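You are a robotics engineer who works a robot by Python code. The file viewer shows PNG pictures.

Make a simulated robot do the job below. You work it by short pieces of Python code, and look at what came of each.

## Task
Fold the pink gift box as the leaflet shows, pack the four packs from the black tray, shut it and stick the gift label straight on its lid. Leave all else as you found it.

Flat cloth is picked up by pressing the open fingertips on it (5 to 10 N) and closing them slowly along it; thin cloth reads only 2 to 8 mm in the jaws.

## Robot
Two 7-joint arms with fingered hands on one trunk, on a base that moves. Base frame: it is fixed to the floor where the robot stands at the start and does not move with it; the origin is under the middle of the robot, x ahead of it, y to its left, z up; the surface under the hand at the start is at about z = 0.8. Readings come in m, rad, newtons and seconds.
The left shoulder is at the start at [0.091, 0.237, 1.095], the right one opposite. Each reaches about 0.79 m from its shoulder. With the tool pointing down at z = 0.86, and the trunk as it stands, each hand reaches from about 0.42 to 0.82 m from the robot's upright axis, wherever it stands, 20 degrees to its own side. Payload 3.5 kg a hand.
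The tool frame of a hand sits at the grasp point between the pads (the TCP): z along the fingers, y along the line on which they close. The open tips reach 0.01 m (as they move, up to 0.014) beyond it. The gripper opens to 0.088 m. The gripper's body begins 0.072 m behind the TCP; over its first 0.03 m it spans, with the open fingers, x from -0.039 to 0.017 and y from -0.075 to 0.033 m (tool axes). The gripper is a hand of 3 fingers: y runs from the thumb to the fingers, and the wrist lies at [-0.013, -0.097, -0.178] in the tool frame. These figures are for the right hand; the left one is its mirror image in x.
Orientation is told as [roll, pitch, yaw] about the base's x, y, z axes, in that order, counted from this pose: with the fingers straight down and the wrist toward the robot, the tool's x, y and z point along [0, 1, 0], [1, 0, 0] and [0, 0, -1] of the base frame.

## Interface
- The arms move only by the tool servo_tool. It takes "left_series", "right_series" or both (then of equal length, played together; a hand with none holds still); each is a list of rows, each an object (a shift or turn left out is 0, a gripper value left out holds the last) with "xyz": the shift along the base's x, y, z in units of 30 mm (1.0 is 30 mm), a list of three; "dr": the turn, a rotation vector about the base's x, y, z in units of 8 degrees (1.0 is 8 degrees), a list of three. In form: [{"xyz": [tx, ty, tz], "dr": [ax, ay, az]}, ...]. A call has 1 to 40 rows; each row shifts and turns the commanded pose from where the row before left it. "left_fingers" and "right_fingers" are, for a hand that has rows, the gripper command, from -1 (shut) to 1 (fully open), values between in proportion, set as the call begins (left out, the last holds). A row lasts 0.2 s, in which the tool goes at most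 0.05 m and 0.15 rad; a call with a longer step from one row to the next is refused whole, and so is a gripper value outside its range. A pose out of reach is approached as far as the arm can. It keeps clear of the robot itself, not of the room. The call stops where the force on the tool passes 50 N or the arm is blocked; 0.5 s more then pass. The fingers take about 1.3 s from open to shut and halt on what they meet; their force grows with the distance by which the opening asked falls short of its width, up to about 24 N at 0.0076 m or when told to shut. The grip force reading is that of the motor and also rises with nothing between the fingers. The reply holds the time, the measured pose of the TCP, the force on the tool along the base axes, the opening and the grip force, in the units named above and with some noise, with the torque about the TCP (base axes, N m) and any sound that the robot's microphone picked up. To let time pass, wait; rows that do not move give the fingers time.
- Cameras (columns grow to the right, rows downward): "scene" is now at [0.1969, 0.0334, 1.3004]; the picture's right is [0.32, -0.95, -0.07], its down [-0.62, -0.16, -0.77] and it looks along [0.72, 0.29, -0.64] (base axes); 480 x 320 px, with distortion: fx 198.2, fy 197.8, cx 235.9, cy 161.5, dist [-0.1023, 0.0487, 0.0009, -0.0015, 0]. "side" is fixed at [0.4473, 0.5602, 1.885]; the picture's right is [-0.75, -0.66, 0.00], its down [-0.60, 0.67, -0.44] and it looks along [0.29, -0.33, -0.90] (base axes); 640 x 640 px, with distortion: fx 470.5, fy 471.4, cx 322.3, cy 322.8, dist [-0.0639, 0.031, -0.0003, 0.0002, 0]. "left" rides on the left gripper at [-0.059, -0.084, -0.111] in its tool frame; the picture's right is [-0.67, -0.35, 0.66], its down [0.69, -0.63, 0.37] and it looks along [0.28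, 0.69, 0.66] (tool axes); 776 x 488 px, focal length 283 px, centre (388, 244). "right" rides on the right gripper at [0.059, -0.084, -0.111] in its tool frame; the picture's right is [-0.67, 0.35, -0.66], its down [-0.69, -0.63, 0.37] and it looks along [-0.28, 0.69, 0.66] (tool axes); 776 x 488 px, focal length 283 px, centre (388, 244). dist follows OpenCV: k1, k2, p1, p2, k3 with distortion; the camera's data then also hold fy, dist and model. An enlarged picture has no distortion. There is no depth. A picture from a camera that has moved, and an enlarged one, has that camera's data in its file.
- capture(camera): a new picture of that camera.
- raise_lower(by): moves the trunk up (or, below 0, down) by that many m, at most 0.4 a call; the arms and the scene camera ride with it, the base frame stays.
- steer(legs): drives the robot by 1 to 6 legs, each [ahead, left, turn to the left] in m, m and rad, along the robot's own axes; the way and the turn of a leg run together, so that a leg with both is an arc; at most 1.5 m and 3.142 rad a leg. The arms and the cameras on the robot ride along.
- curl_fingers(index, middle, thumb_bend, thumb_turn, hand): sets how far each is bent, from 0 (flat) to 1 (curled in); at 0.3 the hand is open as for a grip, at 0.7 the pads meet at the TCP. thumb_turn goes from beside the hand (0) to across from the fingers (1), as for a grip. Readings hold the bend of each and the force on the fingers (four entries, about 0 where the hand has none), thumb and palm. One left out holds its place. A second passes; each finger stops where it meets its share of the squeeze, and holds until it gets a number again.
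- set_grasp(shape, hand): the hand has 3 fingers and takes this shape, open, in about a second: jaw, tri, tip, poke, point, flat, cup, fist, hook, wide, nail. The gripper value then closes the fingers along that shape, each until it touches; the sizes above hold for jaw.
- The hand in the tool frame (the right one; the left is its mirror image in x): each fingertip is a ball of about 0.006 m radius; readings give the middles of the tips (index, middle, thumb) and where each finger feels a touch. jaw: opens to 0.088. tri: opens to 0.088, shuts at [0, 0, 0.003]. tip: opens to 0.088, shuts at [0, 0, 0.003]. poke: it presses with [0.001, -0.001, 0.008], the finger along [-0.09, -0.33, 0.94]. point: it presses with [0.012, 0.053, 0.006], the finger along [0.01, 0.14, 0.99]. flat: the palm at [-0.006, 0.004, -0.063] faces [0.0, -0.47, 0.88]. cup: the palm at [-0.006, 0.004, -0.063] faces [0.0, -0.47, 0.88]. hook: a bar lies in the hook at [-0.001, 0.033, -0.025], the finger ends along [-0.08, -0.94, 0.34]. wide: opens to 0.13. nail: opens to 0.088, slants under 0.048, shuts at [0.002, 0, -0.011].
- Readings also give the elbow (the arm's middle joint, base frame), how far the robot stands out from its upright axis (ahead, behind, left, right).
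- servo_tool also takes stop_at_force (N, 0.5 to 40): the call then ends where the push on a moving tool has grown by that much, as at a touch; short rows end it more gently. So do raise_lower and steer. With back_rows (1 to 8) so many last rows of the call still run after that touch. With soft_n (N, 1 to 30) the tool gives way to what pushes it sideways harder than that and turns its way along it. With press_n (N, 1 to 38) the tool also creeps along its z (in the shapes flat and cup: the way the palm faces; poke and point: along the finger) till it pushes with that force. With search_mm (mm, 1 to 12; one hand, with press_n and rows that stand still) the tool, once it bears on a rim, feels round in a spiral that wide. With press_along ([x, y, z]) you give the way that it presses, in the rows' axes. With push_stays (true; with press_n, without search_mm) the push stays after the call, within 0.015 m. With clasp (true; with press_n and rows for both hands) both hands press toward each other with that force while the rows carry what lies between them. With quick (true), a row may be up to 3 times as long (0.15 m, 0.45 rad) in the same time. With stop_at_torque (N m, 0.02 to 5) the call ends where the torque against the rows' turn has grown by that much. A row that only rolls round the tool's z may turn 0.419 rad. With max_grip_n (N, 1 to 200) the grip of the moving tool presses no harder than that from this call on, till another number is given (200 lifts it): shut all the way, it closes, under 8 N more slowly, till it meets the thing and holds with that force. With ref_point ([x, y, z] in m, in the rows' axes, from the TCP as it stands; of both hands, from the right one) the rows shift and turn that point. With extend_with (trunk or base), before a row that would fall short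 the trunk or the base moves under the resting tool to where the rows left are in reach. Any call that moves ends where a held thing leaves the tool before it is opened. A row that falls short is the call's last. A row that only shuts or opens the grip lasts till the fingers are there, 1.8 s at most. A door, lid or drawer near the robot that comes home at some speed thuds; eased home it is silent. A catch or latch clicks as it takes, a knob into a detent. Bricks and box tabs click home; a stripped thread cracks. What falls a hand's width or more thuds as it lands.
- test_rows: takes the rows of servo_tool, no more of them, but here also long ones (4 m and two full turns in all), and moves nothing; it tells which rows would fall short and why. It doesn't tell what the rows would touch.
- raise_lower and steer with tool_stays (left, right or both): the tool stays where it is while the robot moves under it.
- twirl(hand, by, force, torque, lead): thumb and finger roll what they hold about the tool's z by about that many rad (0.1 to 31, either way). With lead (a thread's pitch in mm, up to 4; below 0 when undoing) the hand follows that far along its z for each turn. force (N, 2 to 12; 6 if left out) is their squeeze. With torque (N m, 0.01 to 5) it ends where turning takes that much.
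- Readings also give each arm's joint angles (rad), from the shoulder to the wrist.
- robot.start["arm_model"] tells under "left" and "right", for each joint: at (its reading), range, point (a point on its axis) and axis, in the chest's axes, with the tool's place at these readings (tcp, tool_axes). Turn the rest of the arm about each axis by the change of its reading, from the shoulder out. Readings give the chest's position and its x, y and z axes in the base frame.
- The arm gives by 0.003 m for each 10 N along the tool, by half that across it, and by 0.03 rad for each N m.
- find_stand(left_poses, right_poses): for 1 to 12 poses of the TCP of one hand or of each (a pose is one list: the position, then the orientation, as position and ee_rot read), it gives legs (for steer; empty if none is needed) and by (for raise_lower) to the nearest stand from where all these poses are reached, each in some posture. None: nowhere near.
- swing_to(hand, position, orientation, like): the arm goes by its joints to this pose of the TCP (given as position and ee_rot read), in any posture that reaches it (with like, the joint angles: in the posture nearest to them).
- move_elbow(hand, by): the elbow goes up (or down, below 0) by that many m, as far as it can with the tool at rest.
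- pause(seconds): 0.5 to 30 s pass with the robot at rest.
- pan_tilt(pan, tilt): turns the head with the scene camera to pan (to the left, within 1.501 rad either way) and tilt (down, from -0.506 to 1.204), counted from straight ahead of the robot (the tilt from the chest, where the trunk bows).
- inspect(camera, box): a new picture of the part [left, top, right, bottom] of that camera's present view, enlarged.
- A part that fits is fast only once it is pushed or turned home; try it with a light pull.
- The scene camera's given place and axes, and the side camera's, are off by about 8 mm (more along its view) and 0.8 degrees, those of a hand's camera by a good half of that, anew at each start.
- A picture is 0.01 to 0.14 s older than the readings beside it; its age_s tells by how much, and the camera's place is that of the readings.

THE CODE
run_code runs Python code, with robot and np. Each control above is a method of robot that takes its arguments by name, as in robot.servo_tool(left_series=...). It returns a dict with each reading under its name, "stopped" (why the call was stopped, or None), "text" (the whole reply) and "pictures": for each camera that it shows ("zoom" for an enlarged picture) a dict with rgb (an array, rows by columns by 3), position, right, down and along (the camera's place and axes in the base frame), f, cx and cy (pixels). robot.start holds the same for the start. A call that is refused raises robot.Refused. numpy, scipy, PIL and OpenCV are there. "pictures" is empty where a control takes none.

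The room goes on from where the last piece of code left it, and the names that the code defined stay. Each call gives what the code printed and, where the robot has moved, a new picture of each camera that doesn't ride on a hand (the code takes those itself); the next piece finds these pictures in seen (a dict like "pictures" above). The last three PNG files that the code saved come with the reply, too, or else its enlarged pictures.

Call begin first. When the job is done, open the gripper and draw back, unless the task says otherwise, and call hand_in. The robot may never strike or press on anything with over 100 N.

Request:
begin()

```text
The code runs in /workdir/runs/start0.
time: 0.0
left_position: [0.488, 0.2303, 1.0023]
left_ee_rot: [0.0, 0.002, 0.002]
left_wrist_force: [0.5, 0.1, -0.7]
left_ft_torque: [0.01, 0.01, 0.0]
left_gripper_width: 0.0876
left_gripper_force: 0.0
left_shape: jaw
left_bend: [0.3, 0.3, 0.3, 0.97]
left_finger forces: [0.0, 0.0, 0.0, 0.0, 0.1, 0.0]
left_fingertips: [[-0.0051, 0.0487, 0.0022], [0.0094, 0.0499, 0.0032], [0.0003, -0.05, 0.0011]]
left_joint angles: [1.162, 1.299, -0.532, 2.239, 1.799, -1.974, 1.744]
left_elbow: [0.266, 0.4856, 1.088]
right_position: [0.436, -0.1205, 1.0953]
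right_ee_rot: [-0.002, 0.003, -0.001]
right_wrist_force: [0.5, 0.2, -0.4]
right_ft_torque: [-0.02, -0.03, 0.03]
right_gripper_width: 0.0874
right_gripper_force: 0.1
right_shape: jaw
right_bend: [0.3, 0.3, 0.3, 0.97]
right_finger forces: [0.1, 0.0, 0.0, 0.1, 0.1, 0.0]
right_fingertips: [[0.0048, 0.0489, 0.0014], [-0.0099, 0.0495, 0.0026], [-0.0001, -0.0508, 0.0009]]
right_joint angles: [2.073, 1.232, -1.178, 2.241, -2.258, 1.936, -2.281]
right_elbow: [0.2961, -0.4169, 1.2433]
trunk travel left (down, up): [-0.175, 0.28]
robot x, y, heading: [0.0005, 0.0025, 0.002]
stands out: [0.552, 0.23, 0.555, 0.477]
chest position: [0.0358, 0.0005, 1.0953]
chest axes: [[0.9781, -0.0001, -0.2083], [0.0, 1.0, -0.0004], [0.2083, 0.0004, 0.9781]]
head pan, tilt: [0.333, 0.494]
at 0 s; pictures: scene, side
```

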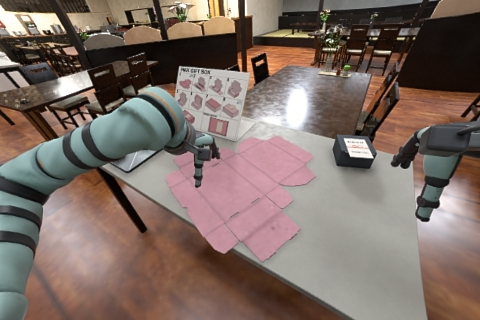

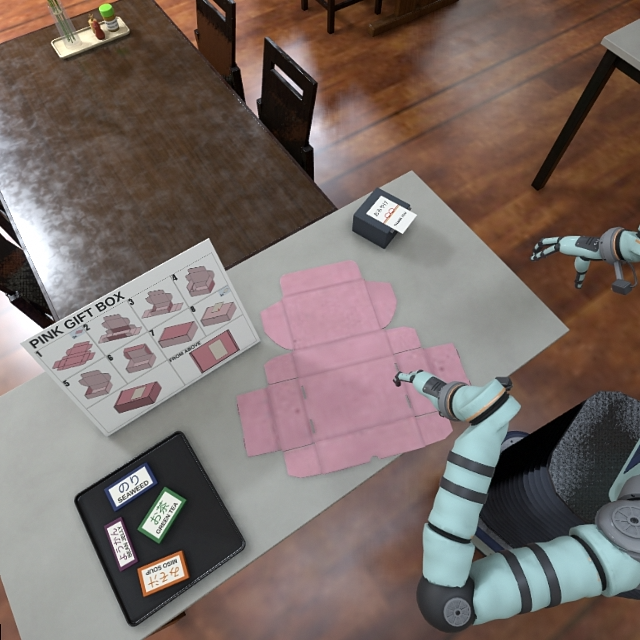

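```python
import time
from PIL import Image
print(robot.start.keys())
print(robot.start['arm_model'])
r=robot.inspect(camera='side',box=[10,230,270,440])
Image.fromarray(r['pictures']['zoom']['rgb']).save('leaf.png')
print(r['text'])
r=robot.inspect(camera='side',box=[220,240,480,500])
Image.fromarray(r['pictures']['zoom']['rgb']).save('blank.png')
r=robot.inspect(camera='scene',box=[165,60,260,145])
Image.fromarray(r['pictures']['zoom']['rgb']).save('leaf2.png')
```

```text
dict_keys(['stopped', 'text', 'time', 'left_position', 'left_ee_rot', 'left_wrist_force', 'left_ft_torque', 'left_gripper_width', 'left_gripper_force', 'left_shape', 'left_bend', 'left_finger forces', 'left_fingertips', 'left_joint angles', 'left_elbow', 'right_position', 'right_ee_rot', 'right_wrist_force', 'right_ft_torque', 'right_gripper_width', 'right_gripper_force', 'right_shape', 'right_bend', 'right_finger forces', 'right_fingertips', 'right_joint angles', 'right_elbow', 'trunk travel left (down, up)', 'robot x, y, heading', 'stands out', 'chest position', 'chest axes', 'head pan, tilt', 'pictures', 'arm_model'])
{'left': {'at': [1.16221, 1.2987, -0.53285, 2.23926, 1.79996, -1.97467, 1.74289], 'range': [[-1.15192, 2.96706], [-0.40143, 2.56563], [-2.56563, 2.56563], [0.03491, 2.51327], [-2.86234, 2.86234], [-2.86234, 2.86234], [-3.00197, 3.00197]], 'point': [[0.036, 0.1725, 0.0007], [0.0542, 0.2364, 0.0122], [0.0991, 0.3147, 0.0163], [0.225, 0.4845, 0.0407], [0.2737, 0.415, 0.0852], [0.3256, 0.2425, 0.1583], [0.3672, 0.2425, 0.1223]], 'axis': [[0.0011, -0.9552, -0.2959], [0.3943, -0.2715, 0.878], [-0.4967, -0.8668, -0.045], [0.4658, -0.2224, -0.8565], [-0.2669, 0.8875, -0.3756], [-0.9366, 0.1473, -0.318], [-0.7563, -0.0007, 0.6543]], 'slides': [False, False, False, False, False, False, False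], 'tcp': [0.4577, 0.2299, 0.0048], 'tool_axes': [[-0.001, 1.0, -0.0001], [0.9777, 0.001, 0.2102], [0.2102, 0.0001, -0.9777]]}, 'right': {'at': [2.07293, 1.23255, -1.1774, 2.2417, -2.25881, 1.93592, -2.28115], 'range': [[-1.15192, 2.96706], [-0.40143, 2.56563], [-2.56563, 2.56563], [0.03491, 2.51327], [-2.86234, 2.86234], [-2.86234, 2.86234], [-3.00197, 3.00197]], 'point': [[0.036, -0.1735, 0.0005], [0.0534, -0.2322, 0.0288], [0.1004, -0.2938, 0.0751], [0.2236, -0.4166, 0.1977], [0.2473, -0.3278, 0.225], [0.255, -0.1341, 0.2394], [0.2966, -0.1341, 0.2034]], 'axis': [[-0.0009, -0.9555, 0.2951], [0.4842, -0.2586, -0.8358], [0.5206, -0.6827, 0.5128], [-0.7168, -0.0231, 0.6969], [0.0397, 0.9965, 0.0739], [-0.0516, 0.565, -0.8235], [0.7562, 0.0008, -0.6543]], 'slides': [False, False, False, False, False, False, False], 'tcp': [0.3871, -0.1213, 0.0859], 'tool_axes': [[-0.0006, 1.0, 0.0005], [0.9777, 0.0004, 0.2102], [0.2102, 0.0006, -0.9777]]}}
2.39 times; it has an f, cx and cy of its own
at 0 s; pictures: leaf.png, blank.png, leaf2.png
```

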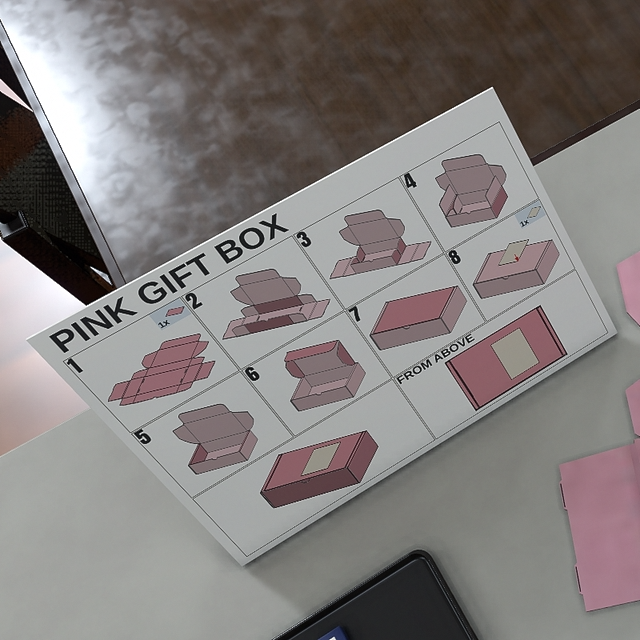

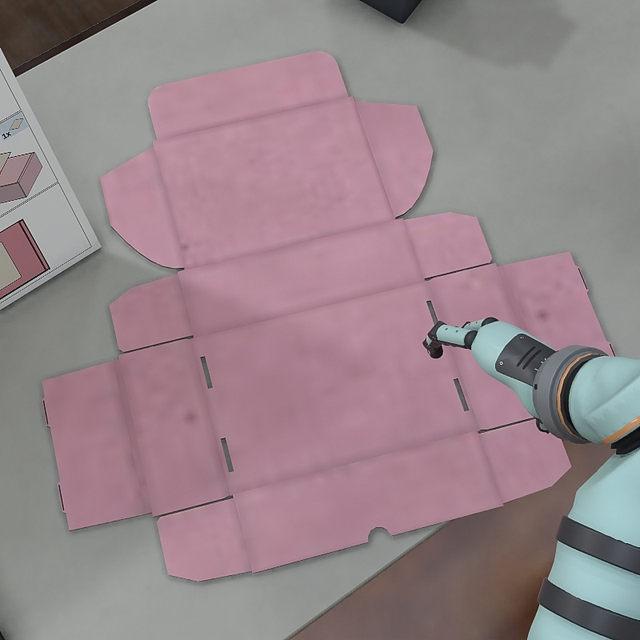

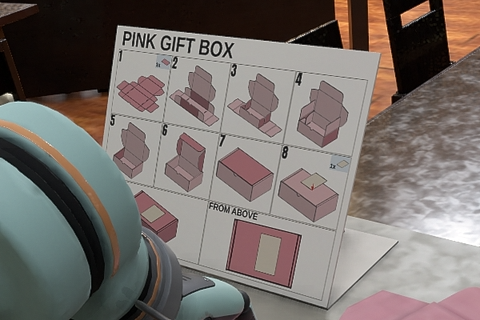

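```python
import cv2
def zoom(cam,box,name=None):
    r=robot.inspect(camera=cam,box=box)
    p=r['pictures']['zoom']
    if name: Image.fromarray(p['rgb']).save(name)
    return p
a=zoom('side',[40,300,150,410],'a.png')
a=zoom('side',[130,255,240,365],'b.png')
a=zoom('side',[100,320,240,430],'c.png')
```

```text
at 0 s; pictures: a.png, b.png, c.png
```

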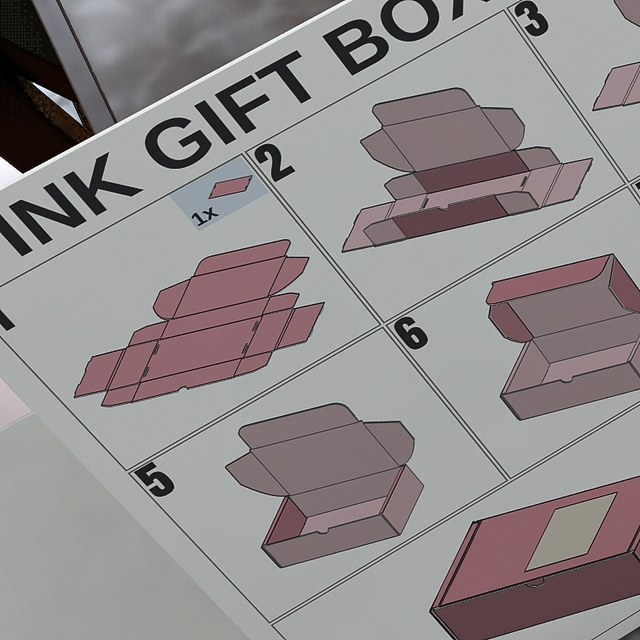

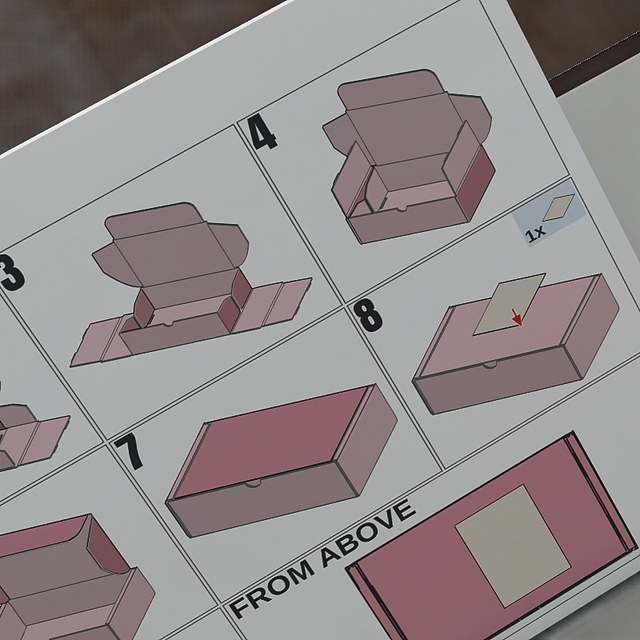

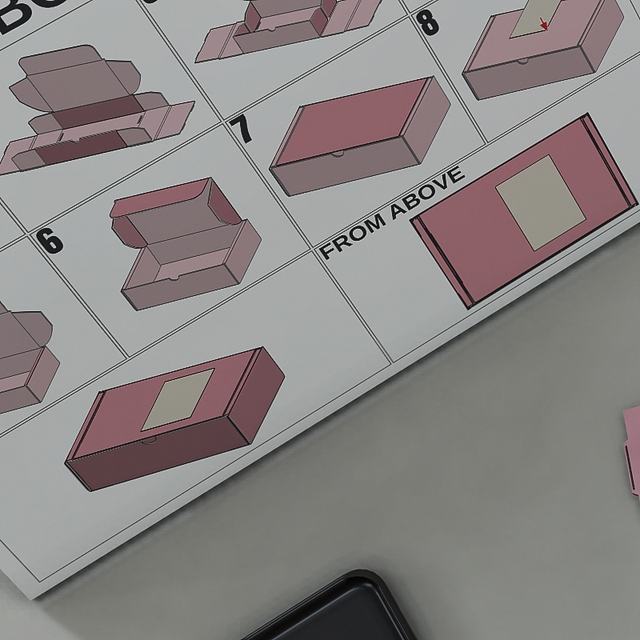

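```python
for k,v in robot.start['pictures'].items():
    print(k,{kk:(vv if kk!='rgb' else vv.shape) for kk,vv in v.items()})
def proj(p,P):
    P=np.asarray(P,float); d=P-np.array(p['position'])
    x=d@np.array(p['right']); y=d@np.array(p['down']); z=d@np.array(p['along'])
    x=x/z;y=y/z
    if p.get('dist') is not None:
        k1,k2,p1,p2,k3=p['dist']; r2=x*x+y*y; c=1+k1*r2+k2*r2*r2+k3*r2**3
        x,y=x*c+2*p1*x*y+p2*(r2+2*x*x), y*c+p1*(r2+2*y*y)+2*p2*x*y
    u=p['f']*x+p['cx']; v=p.get('fy',p['f'])*y+p['cy']
    u=np.where(z>0,u,-1e4)
    return np.stack([u,v],-1)
def ray(p,uv):
    x=(uv[0]-p['cx'])/p['f']; y=(uv[1]-p['cy'])/p.get('fy',p['f'])
    if p.get('dist') is not None:
        x,y=cv2.undistortPoints(np.array([[[x,y]]],float),np.eye(3),np.array(p['dist'],float))[0,0]
    d=x*np.array(p['right'])+y*np.array(p['down'])+np.array(p['along'])
    return np.array(p['position']),d/np.linalg.norm(d)
def onz(p,uv,z):
    o,d=ray(p,uv); return o+d*(z-o[2])/d[2]
def ortho(p,xr,yr,z,res=0.001,grid=0.05):
    xs=np.arange(xr[1],xr[0],-res); ys=np.arange(yr[1],yr[0],-res)
    X,Y=np.meshgrid(xs,ys,indexing='ij')
    uv=proj(p,np.stack([X,Y,np.full_like(X,z)],-1)).astype(np.float32)
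    im=cv2.remap(np.ascontiguousarray(p['rgb']),uv[...,0],uv[...,1],cv2.INTER_CUBIC)
    if grid:
        for x in np.arange(np.ceil(xr[0]/grid)*grid,xr[1],grid):
            r=int(round((xr[1]-x)/res)); cv2.line(im,(0,r),(12,r),(255,255,0),1); cv2.putText(im,'%.2f'%x,(14,r+4),0,0.4,(255,255,0),1)
            for y in np.arange(np.ceil(yr[0]/grid)*grid,yr[1],grid):
                c=int(round((yr[1]-y)/res)); cv2.circle(im,(c,r),1,(0,255,255),-1)
        for y in np.arange(np.ceil(yr[0]/grid)*grid,yr[1],grid):
            c=int(round((yr[1]-y)/res)); cv2.putText(im,'%.2f'%y,(c-14,12),0,0.4,(255,255,0),1)
    return im
def save(im,n): Image.fromarray(im).save(n)
p=zoom('side',[0,130,600,640])
side0=p
save(ortho(p,(0.25,1.15),(-0.3,1.0),0.8,0.0012,0.1),'a.png')
```

```text
scene {'position': array([0.1969, 0.0334, 1.3004]), 'right': array([ 0.3197, -0.9451, -0.0677]), 'down': array([-0.6211, -0.1551, -0.7682]), 'along': array([ 0.7155,  0.2876, -0.6366]), 'f': 198.2, 'cx': 235.9, 'cy': 161.5, 'fy': 197.8, 'dist': array([-0.1023,  0.0487,  0.0009, -0.0015,  0.    ]), 'model': 'radial', 'age_s': 0.026, 'rgb': (320, 480, 3)}
right {'position': array([ 0.353 , -0.0627,  1.2067]), 'right': array([ 0.3511, -0.6689,  0.6552]), 'down': array([-0.628 , -0.6873, -0.3651]), 'along': array([ 0.6945, -0.2832, -0.6614]), 'f': 283.1, 'cx': 388.0, 'cy': 244.0, 'age_s': 0.041, 'rgb': (488, 776, 3)}
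left {'position': array([0.4043, 0.1713, 1.1115]), 'right': array([-0.3488, -0.6712, -0.6542]), 'down': array([-0.631 ,  0.6843, -0.3657]), 'along': array([ 0.693 ,  0.2851, -0.6621]), 'f': 283.1, 'cx': 388.0, 'cy': 244.0, 'age_s': 0.031, 'rgb': (488, 776, 3)}
side {'position': array([0.4473, 0.5602, 1.885 ]), 'right': array([-0.7488, -0.6628,  0.    ]), 'down': array([-0.5967,  0.6741, -0.4354]), 'along': array([ 0.2886, -0.326 , -0.9002]), 'f': 470.5, 'cx': 322.3, 'cy': 322.8, 'fy': 471.4, 'dist': array([-0.0639,  0.031 , -0.0003,  0.0002,  0.    ]), 'model': 'radial', 'age_s': 0.043, 'rgb': (640, 640, 3)}
at 0 s; pictures: a.png
```

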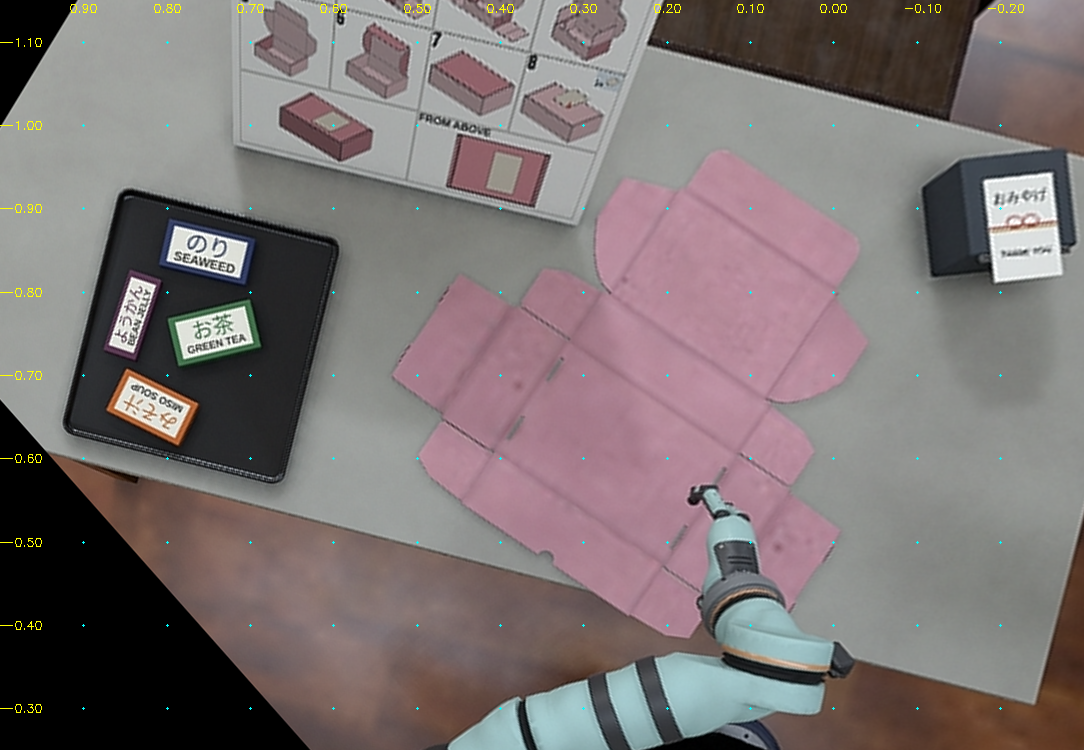

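```python
save(robot.start['pictures']['left']['rgb'],'a.png')
save(robot.start['pictures']['right']['rgb'],'b.png')
p=zoom('side',[335,165,435,265],'c.png')
```

```text
at 0 s; pictures: a.png, b.png, c.png
```

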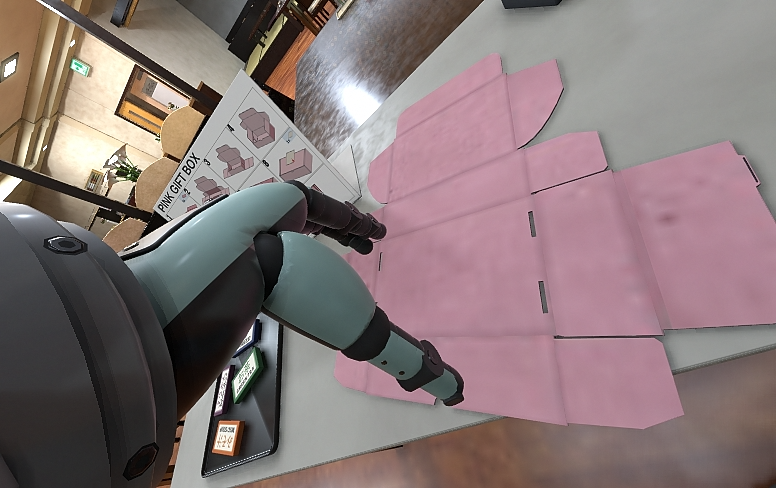

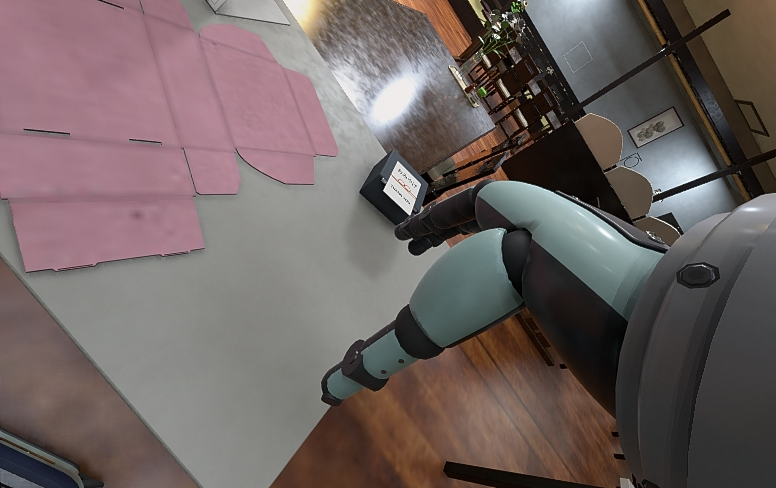

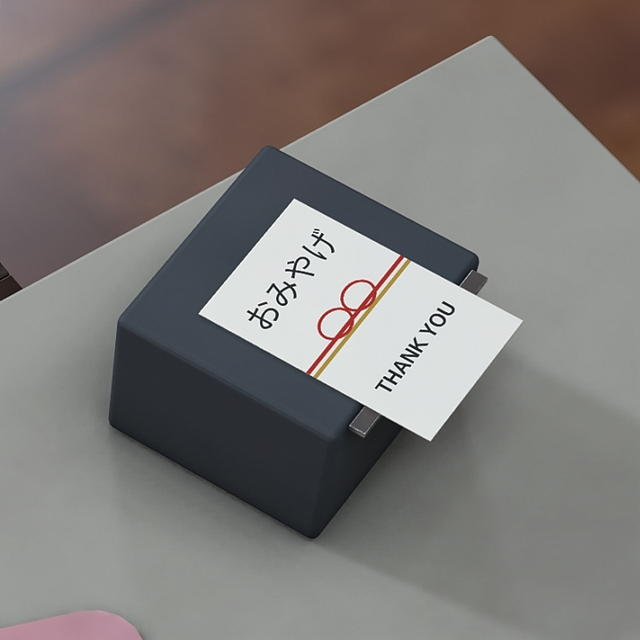

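```python
pl=zoom('left',[480,100,776,440],'a.png')
pr=zoom('right',[0,0,350,290],'b.png')
save(np.hstack([ortho(robot.start['pictures']['left'],(0.36,1.0),(-0.08,0.56),0.8,0.001,0.1),ortho(robot.start['pictures']['right'],(0.36,1.0),(-0.08,0.56),0.8,0.001,0.1)]),'c.png')
```

```text
at 0 s; pictures: a.png, b.png, c.png
```

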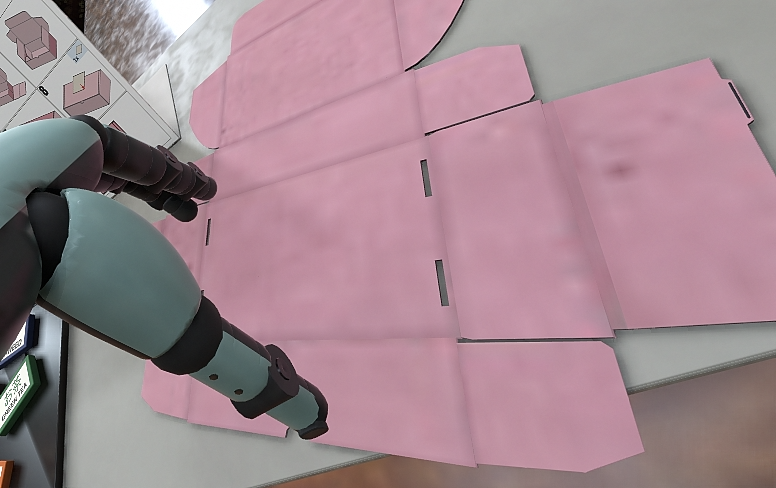

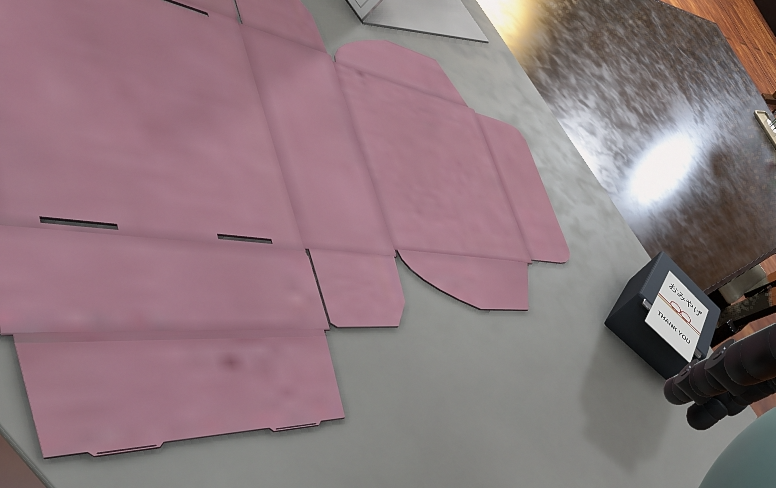

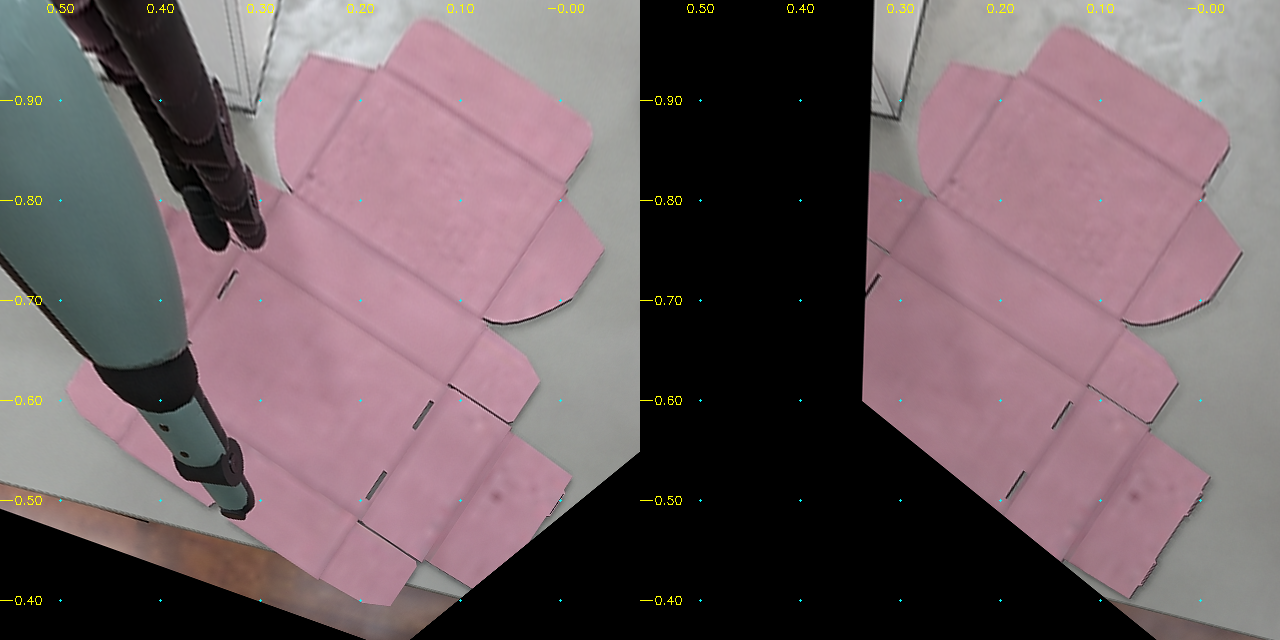

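```python
r=robot.pan_tilt(pan=1.4,tilt=0.9)
p=robot.capture(camera='scene')['pictures']['scene']; save(cv2.resize(p['rgb'],None,fx=1.6,fy=1.6),'a.png')
r=robot.pan_tilt(pan=0.0,tilt=1.2)
p=robot.capture(camera='scene')['pictures']['scene']; save(cv2.resize(p['rgb'],None,fx=1.6,fy=1.6),'b.png')
print(r['text'])
```

```text
time: 3.6
left_position: [0.4881, 0.2304, 1.0021]
left_ee_rot: [-0.002, 0.002, 0.002]
left_wrist_force: [-0.8, 0.0, 0.1]
left_ft_torque: [0.02, 0.03, -0.01]
left_gripper_width: 0.0876
left_gripper_force: 0.1
left_shape: jaw
left_bend: [0.3, 0.3, 0.3, 0.97]
left_finger forces: [0.1, 0.1, 0.0, 0.0, 0.0, 0.0]
left_fingertips: [[-0.0051, 0.0487, 0.0022], [0.0094, 0.0499, 0.0032], [0.0003, -0.05, 0.0011]]
left_joint angles: [1.162, 1.299, -0.532, 2.239, 1.799, -1.974, 1.742]
left_elbow: [0.266, 0.4856, 1.088]
right_position: [0.4363, -0.1204, 1.0949]
right_ee_rot: [-0.002, 0.003, -0.001]
right_wrist_force: [-0.1, -0.3, -0.8]
right_ft_torque: [0.0, 0.0, -0.03]
right_gripper_width: 0.0874
right_gripper_force: 0.0
right_shape: jaw
right_bend: [0.3, 0.3, 0.3, 0.97]
right_finger forces: [0.0, 0.0, 0.0, 0.0, 0.0, 0.1]
right_fingertips: [[0.0048, 0.0489, 0.0014], [-0.0099, 0.0495, 0.0026], [-0.0001, -0.0508, 0.0009]]
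right_joint angles: [2.072, 1.232, -1.178, 2.241, -2.258, 1.936, -2.281]
right_elbow: [0.2947, -0.418, 1.2393]
trunk travel left (down, up): [-0.175, 0.28]
robot x, y, heading: [0.0005, 0.0025, 0.002]
stands out: [0.552, 0.23, 0.555, 0.477]
chest position: [0.0357, 0.0005, 1.0953]
chest axes: [[0.9781, -0.0001, -0.2083], [0.0, 1.0, -0.0004], [0.2083, 0.0004, 0.9781]]
head pan, tilt: [0.002, 1.199]
at 4 s; pictures: scene, side, a.png, b.png
```

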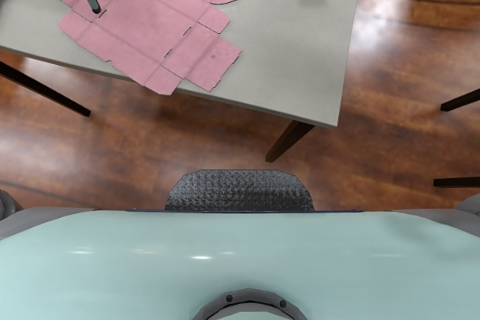

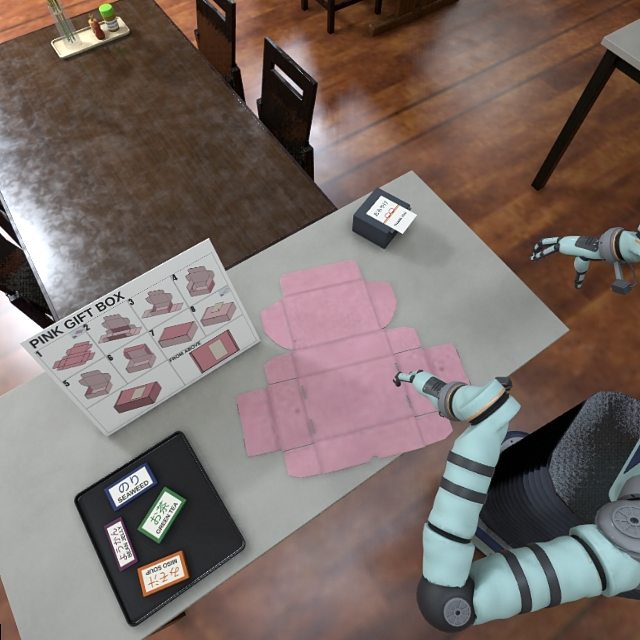

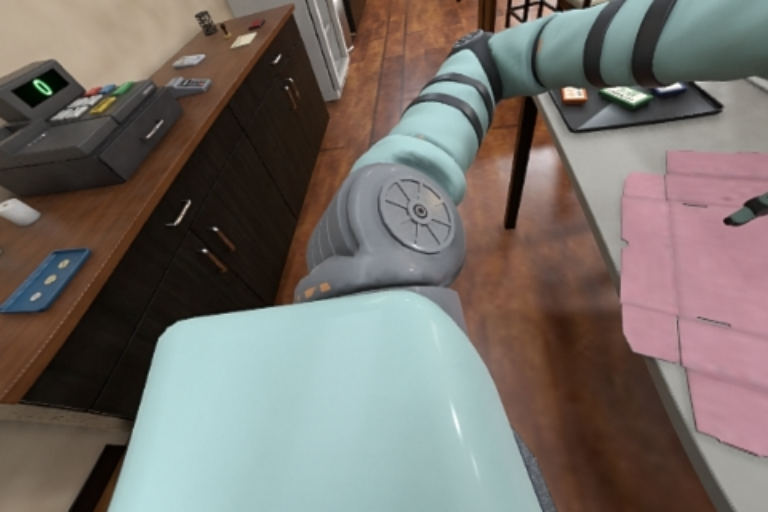

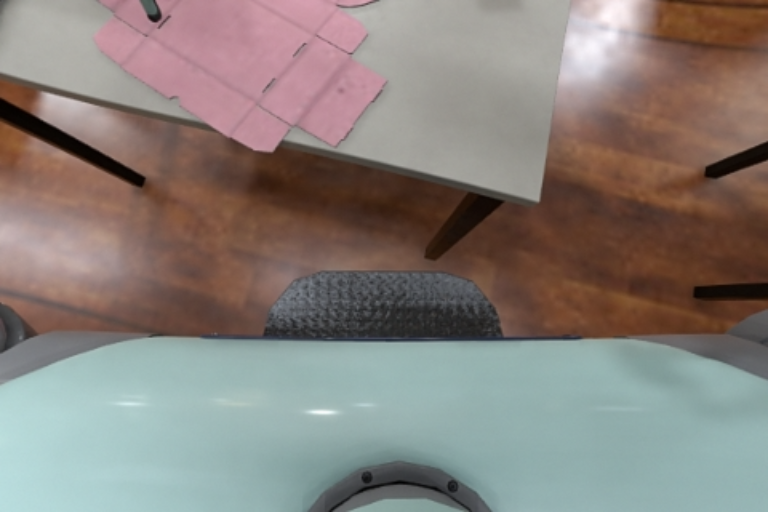

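```python
r=robot.pan_tilt(pan=1.4,tilt=0.9)
p=robot.capture(camera='scene')['pictures']['scene']
for uv in [(275,305),(330,120)]: print('cab floor',onz(p,np.array(uv)/1.6,0))
for uv in [(20,400),(295,8)]: print('cab top',onz(p,np.array(uv)/1.6,0.9))
print('leg',onz(p,np.array((510,228))/1.6,0))
from scipy.spatial.transform import Rotation as Rot
R0=np.array([[0,1,0],[1,0,0],[0,0,-1.]]).T
def e2R(e): return Rot.from_euler('xyz',e).as_matrix()@R0
def R2e(R): return Rot.from_matrix(R@R0.T).as_euler('xyz')
def Rz(a): return Rot.from_euler('z',a,degrees=True).as_matrix()
def Ry(a): return Rot.from_euler('y',a,degrees=True).as_matrix()
def Rx(a): return Rot.from_euler('x',a,degrees=True).as_matrix()
def orthoB(p,c,ang,xr,yr,z,res=0.0005,grid=0.02):
    xs=np.arange(xr[1],xr[0],-res); ys=np.arange(yr[1],yr[0],-res)
    X,Y=np.meshgrid(xs,ys,indexing='ij')
    P=np.stack([X,Y,np.zeros_like(X)],-1)@Rz(ang).T+np.array([c[0],c[1],z])
    uv=proj(p,P).astype(np.float32)
    im=cv2.remap(np.ascontiguousarray(p['rgb']),uv[...,0],uv[...,1],cv2.INTER_CUBIC)
    if grid:
        for x in np.arange(np.ceil(xr[0]/grid)*grid,xr[1],grid):
            r=int(round((xr[1]-x)/res)); cv2.putText(im,'%d'%round(x*1000),(2,r+4),0,0.35,(0,0,255),1)
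            for y in np.arange(np.ceil(yr[0]/grid)*grid,yr[1],grid):
                c_=int(round((yr[1]-y)/res)); cv2.circle(im,(c_,r),1,(0,0,255),-1)
        for y in np.arange(np.ceil(yr[0]/grid)*grid,yr[1],grid):
            c_=int(round((yr[1]-y)/res)); cv2.putText(im,'%d'%round(y*1000),(c_-12,10),0,0.35,(0,0,255),1)
    return im
ps=zoom('side',[220,240,480,500])
save(orthoB(ps,(0.614,0.2595),-32.9,(-0.2,0.4),(-0.3,0.3),0.802,0.0005),'a.png')
```

```text
cab floor [-0.54385489  0.95649833  0.        ]
cab floor [-1.20799674e-01  2.60292374e+00  2.22044605e-16]
cab top [-0.49662393  0.29243561  0.9       ]
cab top [-0.04959175  2.06281255  0.9       ]
leg [0.69916556 1.04097579 0.        ]
at 6 s; pictures: scene, side, a.png
```

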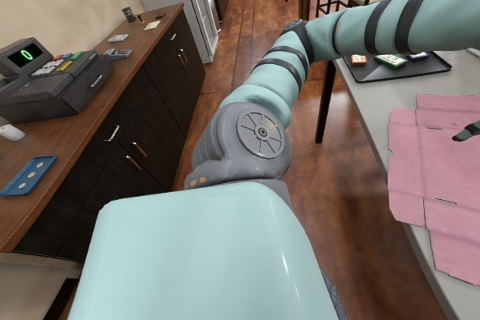

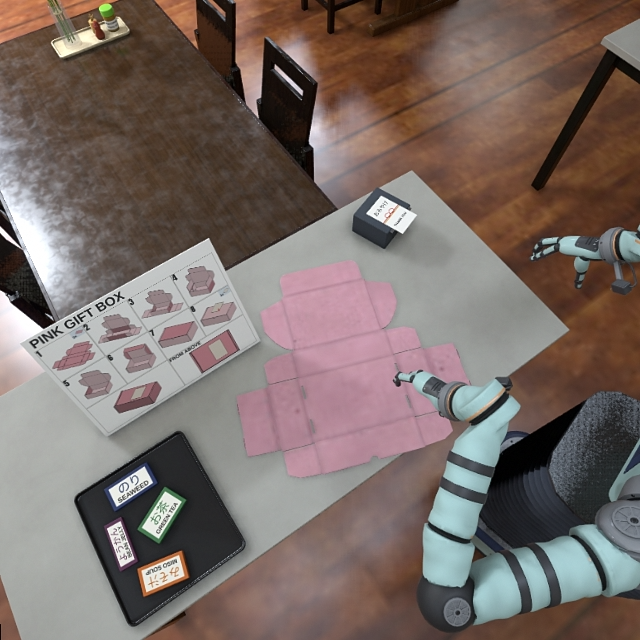

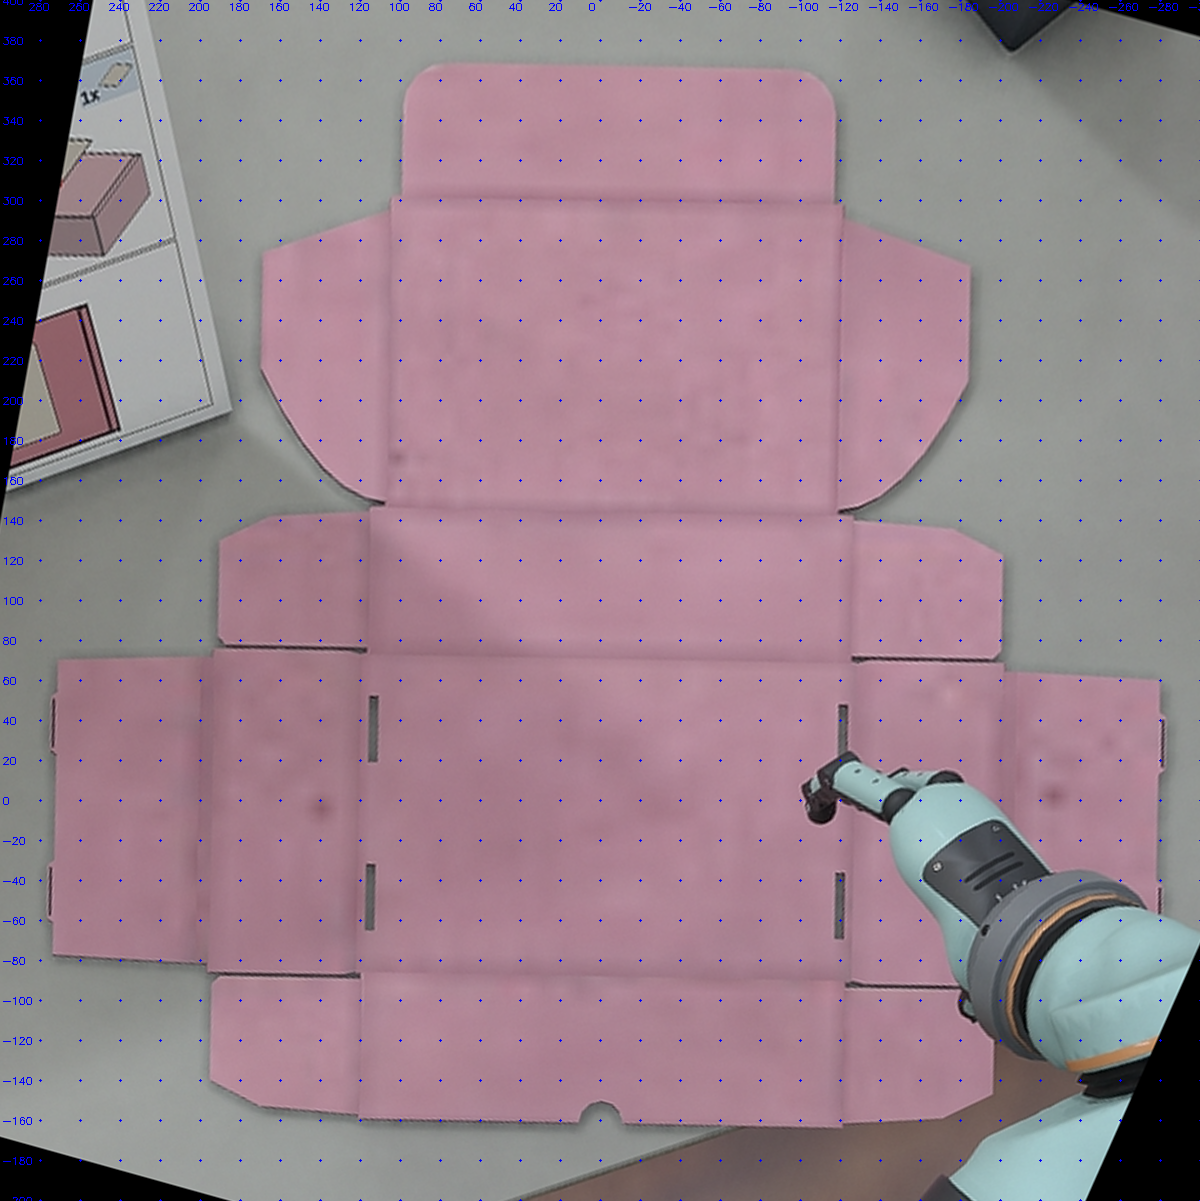

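```python
S={}
def upd(r):
    for k,v in r.items():
        if k not in('pictures',): S[k]=v
    return r
def brief(r=None,hands=('left','right')):
    r=r or S
    print('t',r.get('time'),'stopped',r.get('stopped'))
    for h in hands:
        print(h,np.round(r[h+'_position'],4),np.round(np.degrees(r[h+'_ee_rot']),1),'F',r[h+'_wrist_force'],'w',r[h+'_gripper_width'],'ff',r[h+'_finger forces'])
r=upd(robot.steer(legs=[[0.08,0.59,0],[0,0,-0.592]]))
r=upd(robot.pan_tilt(pan=0,tilt=0.75))
print(r['text'])
```

```text
time: 12.7
left_position: [0.6201, 0.5205, 1.0009]
left_ee_rot: [-0.001, 0.002, -0.59]
left_wrist_force: [-0.1, 0.4, -0.1]
left_ft_torque: [0.01, -0.02, -0.02]
left_gripper_width: 0.0876
left_gripper_force: 0.0
left_shape: jaw
left_bend: [0.3, 0.3, 0.3, 0.97]
left_finger forces: [0.0, 0.1, 0.1, 0.1, 0.0, 0.1]
left_fingertips: [[-0.0051, 0.0487, 0.0022], [0.0094, 0.0499, 0.0032], [0.0003, -0.05, 0.0011]]
left_joint angles: [1.162, 1.299, -0.532, 2.239, 1.799, -1.974, 1.742]
left_elbow: [0.5756, 0.8565, 1.0855]
right_position: [0.379, 0.2589, 1.0963]
right_ee_rot: [0.0, 0.001, -0.591]
right_wrist_force: [0.0, -0.2, 1.0]
right_ft_torque: [-0.01, -0.02, 0.03]
right_gripper_width: 0.0875
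right_gripper_force: 0.0
right_shape: jaw
right_bend: [0.3, 0.3, 0.3, 0.97]
right_finger forces: [0.0, 0.1, 0.1, 0.0, 0.1, 0.1]
right_fingertips: [[0.0048, 0.0489, 0.0014], [-0.0099, 0.0495, 0.0026], [-0.0001, -0.0508, 0.0009]]
right_joint angles: [2.073, 1.232, -1.178, 2.241, -2.258, 1.937, -2.281]
right_elbow: [0.0992, 0.0899, 1.239]
trunk travel left (down, up): [-0.175, 0.28]
robot x, y, heading: [0.0833, 0.602, -0.596]
stands out: [0.552, 0.249, 0.555, 0.477]
chest position: [0.1152, 0.5824, 1.0944]
chest axes: [[0.8124, -0.5447, -0.2083], [0.5568, 0.8306, -0.0004], [0.1732, -0.1156, 0.9781]]
head pan, tilt: [0.0, 0.752]
at 13 s; pictures: scene, side
```

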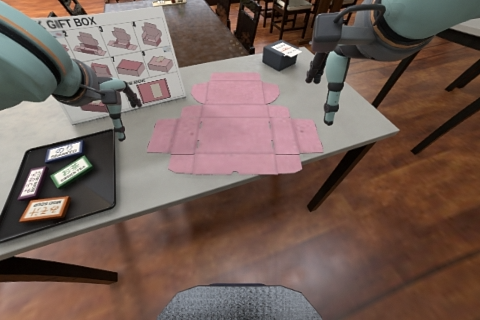

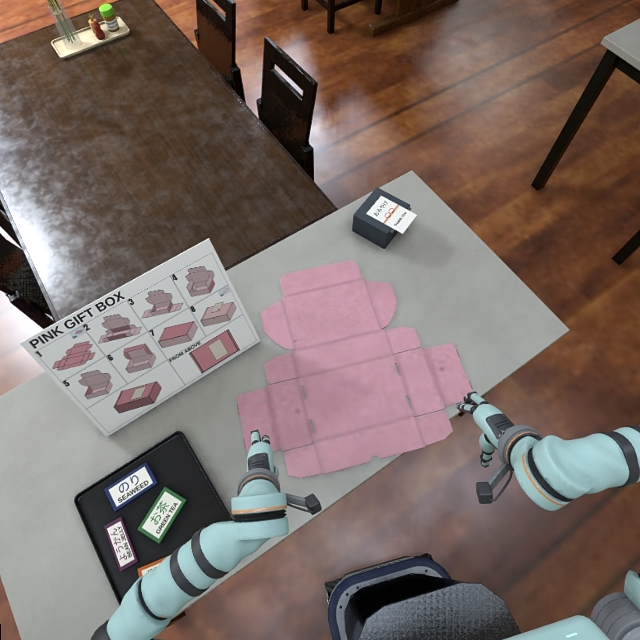

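```python
lib=r'''
WC=np.array([0.614,0.2595,0.8]); WA=-33.9; WR=Rz(WA)
def w2b(p): return WC+WR@(np.asarray(p,float)/1000)
def b2w(p): return (WR.T@(np.asarray(p,float)-WC))*1000
def pose(h):
    return b2w(S[h+'_position']), WR.T@e2R(S[h+'_ee_rot'])
def ori(yaw=0,pitch=0,roll=0):
    # pitch>0: fingers lean forward (away from wrist); roll>0: about forward axis; then yaw
    return Rz(yaw)@Rx(roll)@Ry(-pitch)@R0
def tips(h):
    p,R=pose(h); return np.array([p+R@(np.array(t)*1000) for t in S[h+'_fingertips']])
def force(h): return WR.T@np.array(S[h+'_wrist_force'])
def st(hands=('left','right')):
    if isinstance(hands,str): hands=(hands,)
    print('t',S['time'],'stopped:',S['stopped'])
    for h in hands:
        p,R=pose(h)
        print(' ',h,S[h+'_shape'],'p',np.round(p,1),'rpy',np.round(np.degrees(R2e(R)),1),'F',np.round(force(h),1),'w',S[h+'_gripper_width'],'ff',S[h+'_finger forces'])
        print('     tips',np.round(tips(h),1).tolist())
def mkrows(paths,v=25.,w=6.5,start=None):
    # paths: {hand:[(p,R),...]} equal number of waypoints; v mm/row, w deg/row
    cur={h:(start[h] if start and h in start else pose(h)) for h in paths}
    n=len(next(iter(paths.values()))); rows={h:[] for h in paths}
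    for i in range(n):
        seg={};k=1
        for h in paths:
            p,R=paths[h][i]
            p=cur[h][0] if p is None else np.asarray(p,float); R=cur[h][1] if R is None else R
            d=p-cur[h][0]; rv=Rot.from_matrix(R@cur[h][1].T).as_rotvec(degrees=True)
            k=max(k,int(np.ceil(np.linalg.norm(d)/v-1e-6)),int(np.ceil(np.linalg.norm(rv)/w-1e-6)))
            seg[h]=(d,rv); cur[h]=(p,R)
        for h in paths:
            d,rv=seg[h]
            rows[h]+=[{'xyz':(WR@d/k/30).tolist(),'dr':(WR@rv/k/8).tolist()}]*k
    return rows,cur
CMD={}
def go(left=None,right=None,v=25.,w=6.5,lf=None,rf=None,hold=0,cont=False,**kw):
    paths={}
    for h,x in (('left',left),('right',right)):
        if x is not None: paths[h]=x if isinstance(x,list) else [x]
    rows,cur=mkrows(paths,v,w,start=CMD if cont else None)
    for h in rows: rows[h]+=[{'xyz':[0,0,0]}]*hold
    n=len(next(iter(rows.values())))
    for i in range(0,n,40):
        a={h+'_series':rows[h][i:i+40] for h in rows}
        if i==0:
            if lf is not None: a['left_fingers']=lf
            if rf is not None: a['right_fingers']=rf
        r=upd(robot.servo_tool(**a,**kw))
        if r['stopped']:
            print('STOP:',r['stopped'])
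            for h in rows: CMD[h]=pose(h)
            return r
    CMD.update(cur)
    return r
def test(left=None,right=None):
    paths={}
    for h,x in (('left',left),('right',right)):
        if x is not None: paths[h]=x if isinstance(x,list) else [x]
    rows,cur=mkrows(paths,150,45)
    r=robot.test_rows(**{h+'_series':rows[h] for h in rows}); print(r['text']); return r
def grip(h,val,n=1,**kw):
    return upd(robot.servo_tool(**{h+'_series':[{'xyz':[0,0,0]}]*n,h+'_fingers':val},**kw))
def cap(c,name=None):
    p=robot.capture(camera=c)['pictures'][c]
    if name: save(p['rgb'],name)
    return p
def projW(p,P): return proj(p,(np.asarray(P,float)/1000)@WR.T+WC)
def zoomW(cam,P,size,name=None,asp=None):
    p=cap(cam); u,v=projW(p,P); H,W_=p['rgb'].shape[:2]
    sx=size; sy=size*H/W_
    l=min(max(u-sx/2,0),W_-sx); t=min(max(v-sy/2,0),H-sy)
    return zoom(cam,[int(l),int(t),int(l+sx),int(t+sy)],name)
def onzW(p,uv,z): return b2w(onz(p,uv,WC[2]+z/1000))
def tri(obs):
    A=np.zeros((3,3));b=np.zeros(3)
    for p,uv in obs:
        o,d=ray(p,uv); M=np.eye(3)-np.outer(d,d); A+=M; b+=M@o
    X=np.linalg.solve(A,b)
    err=[np.linalg.norm(np.cross(X-ray(p,uv)[0],ray(p,uv)[1]))*1000 for p,uv in obs]
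    return b2w(X),np.round(err,1)
def orthoW(p,xr,yr,z,res=0.5,grid=20):
    return orthoB(p,WC,WA,np.array(xr)/1000,np.array(yr)/1000,WC[2]+z/1000,res/1000,grid/1000)
'''
open('lib1.py','w').write(lib); exec(lib)
np.set_printoptions(suppress=True,precision=3,linewidth=160)
st()
go(left=([-110,230,130],ori()),right=([-110,-230,130],ori()))
st()
pl=cap('left','a.png'); pr=cap('right','b.png')
```

```text
t 12.7 stopped: None
  left jaw p [-140.5  220.   200.9] rpy [-0.1  0.1  0.1] F [-0.3  0.3 -0.1] w 0.0876 ff [0.0, 0.1, 0.1, 0.1, 0.0, 0.1]
     tips [[-91.8, 215.0, 198.6], [-90.6, 229.5, 197.6], [-190.5, 220.3, 199.9]]
  right jaw p [-194.7 -131.6  296.3] rpy [0.  0.1 0. ] F [ 0.1 -0.2  1. ] w 0.0875 ff [0.0, 0.1, 0.1, 0.0, 0.1, 0.1]
     tips [[-145.8, -126.7, 294.9], [-145.2, -141.4, 293.7], [-245.5, -131.7, 295.5]]
t 15.6 stopped: None
  left jaw p [-112.1  228.8  131.5] rpy [0.1 0.1 0.1] F [-0.9 -0.3  0.6] w 0.0876 ff [0.0, 0.1, 0.0, 0.0, 0.0, 0.0]
     tips [[-63.4, 223.8, 129.2], [-62.2, 238.3, 128.2], [-162.1, 229.0, 130.5]]
  right jaw p [-108.7 -231.5  129.8] rpy [0.  0.1 0. ] F [0.4 0.  0.3] w 0.0875 ff [0.1, 0.0, 0.0, 0.0, 0.1, 0.0]
     tips [[-59.8, -226.6, 128.4], [-59.2, -241.3, 127.2], [-159.5, -231.6, 129.0]]
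at 16 s; pictures: scene, side, a.png, b.png
```

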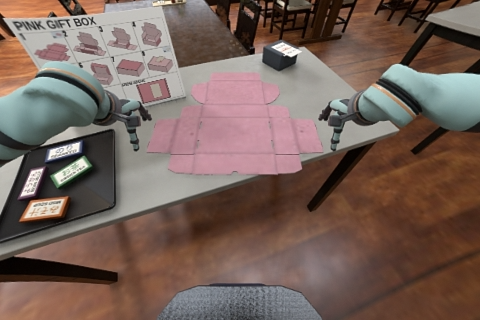

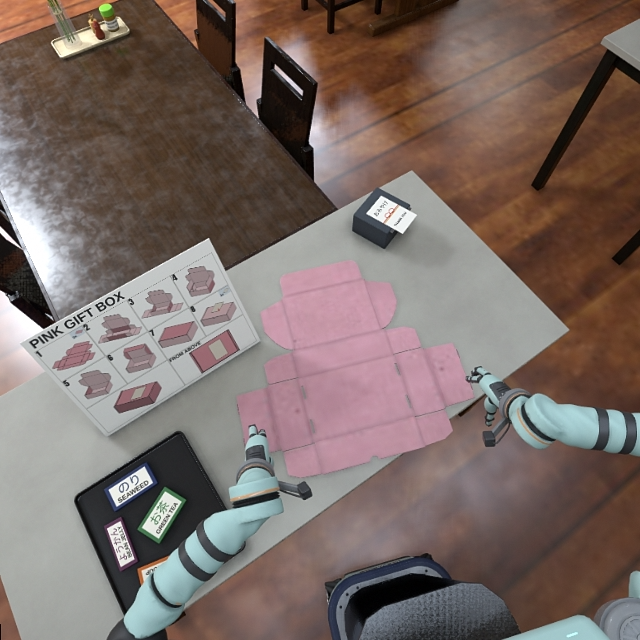

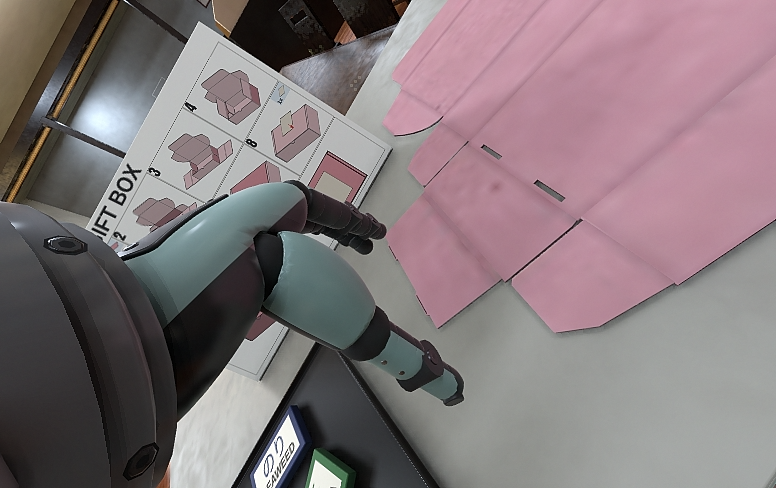

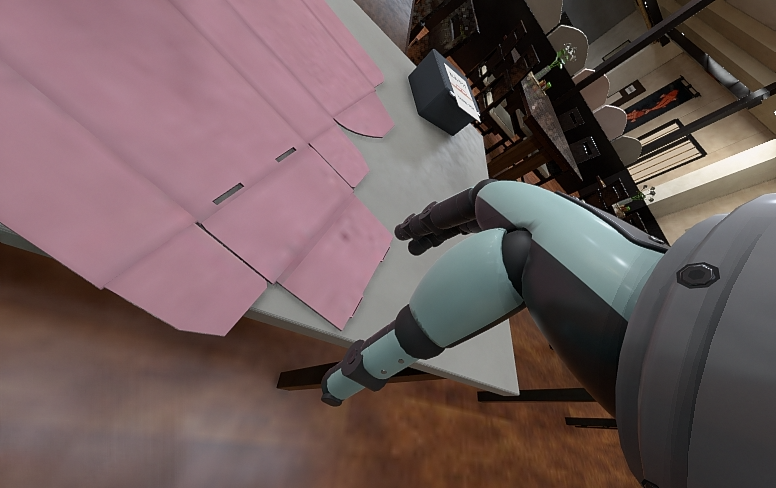

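```python
zl=zoom('left',[360,60,776,360]); zr=zoom('right',[0,60,420,360])
save(np.hstack([orthoW(zl,(-180,320),(20,300),2),orthoW(zr,(-180,320),(-300,-20),2)]),'a.png')
ps=zoom('side',[220,240,480,500])
save(orthoW(ps,(-180,400),(-300,300),2),'b.png')
```

```text
at 16 s; pictures: a.png, b.png
```

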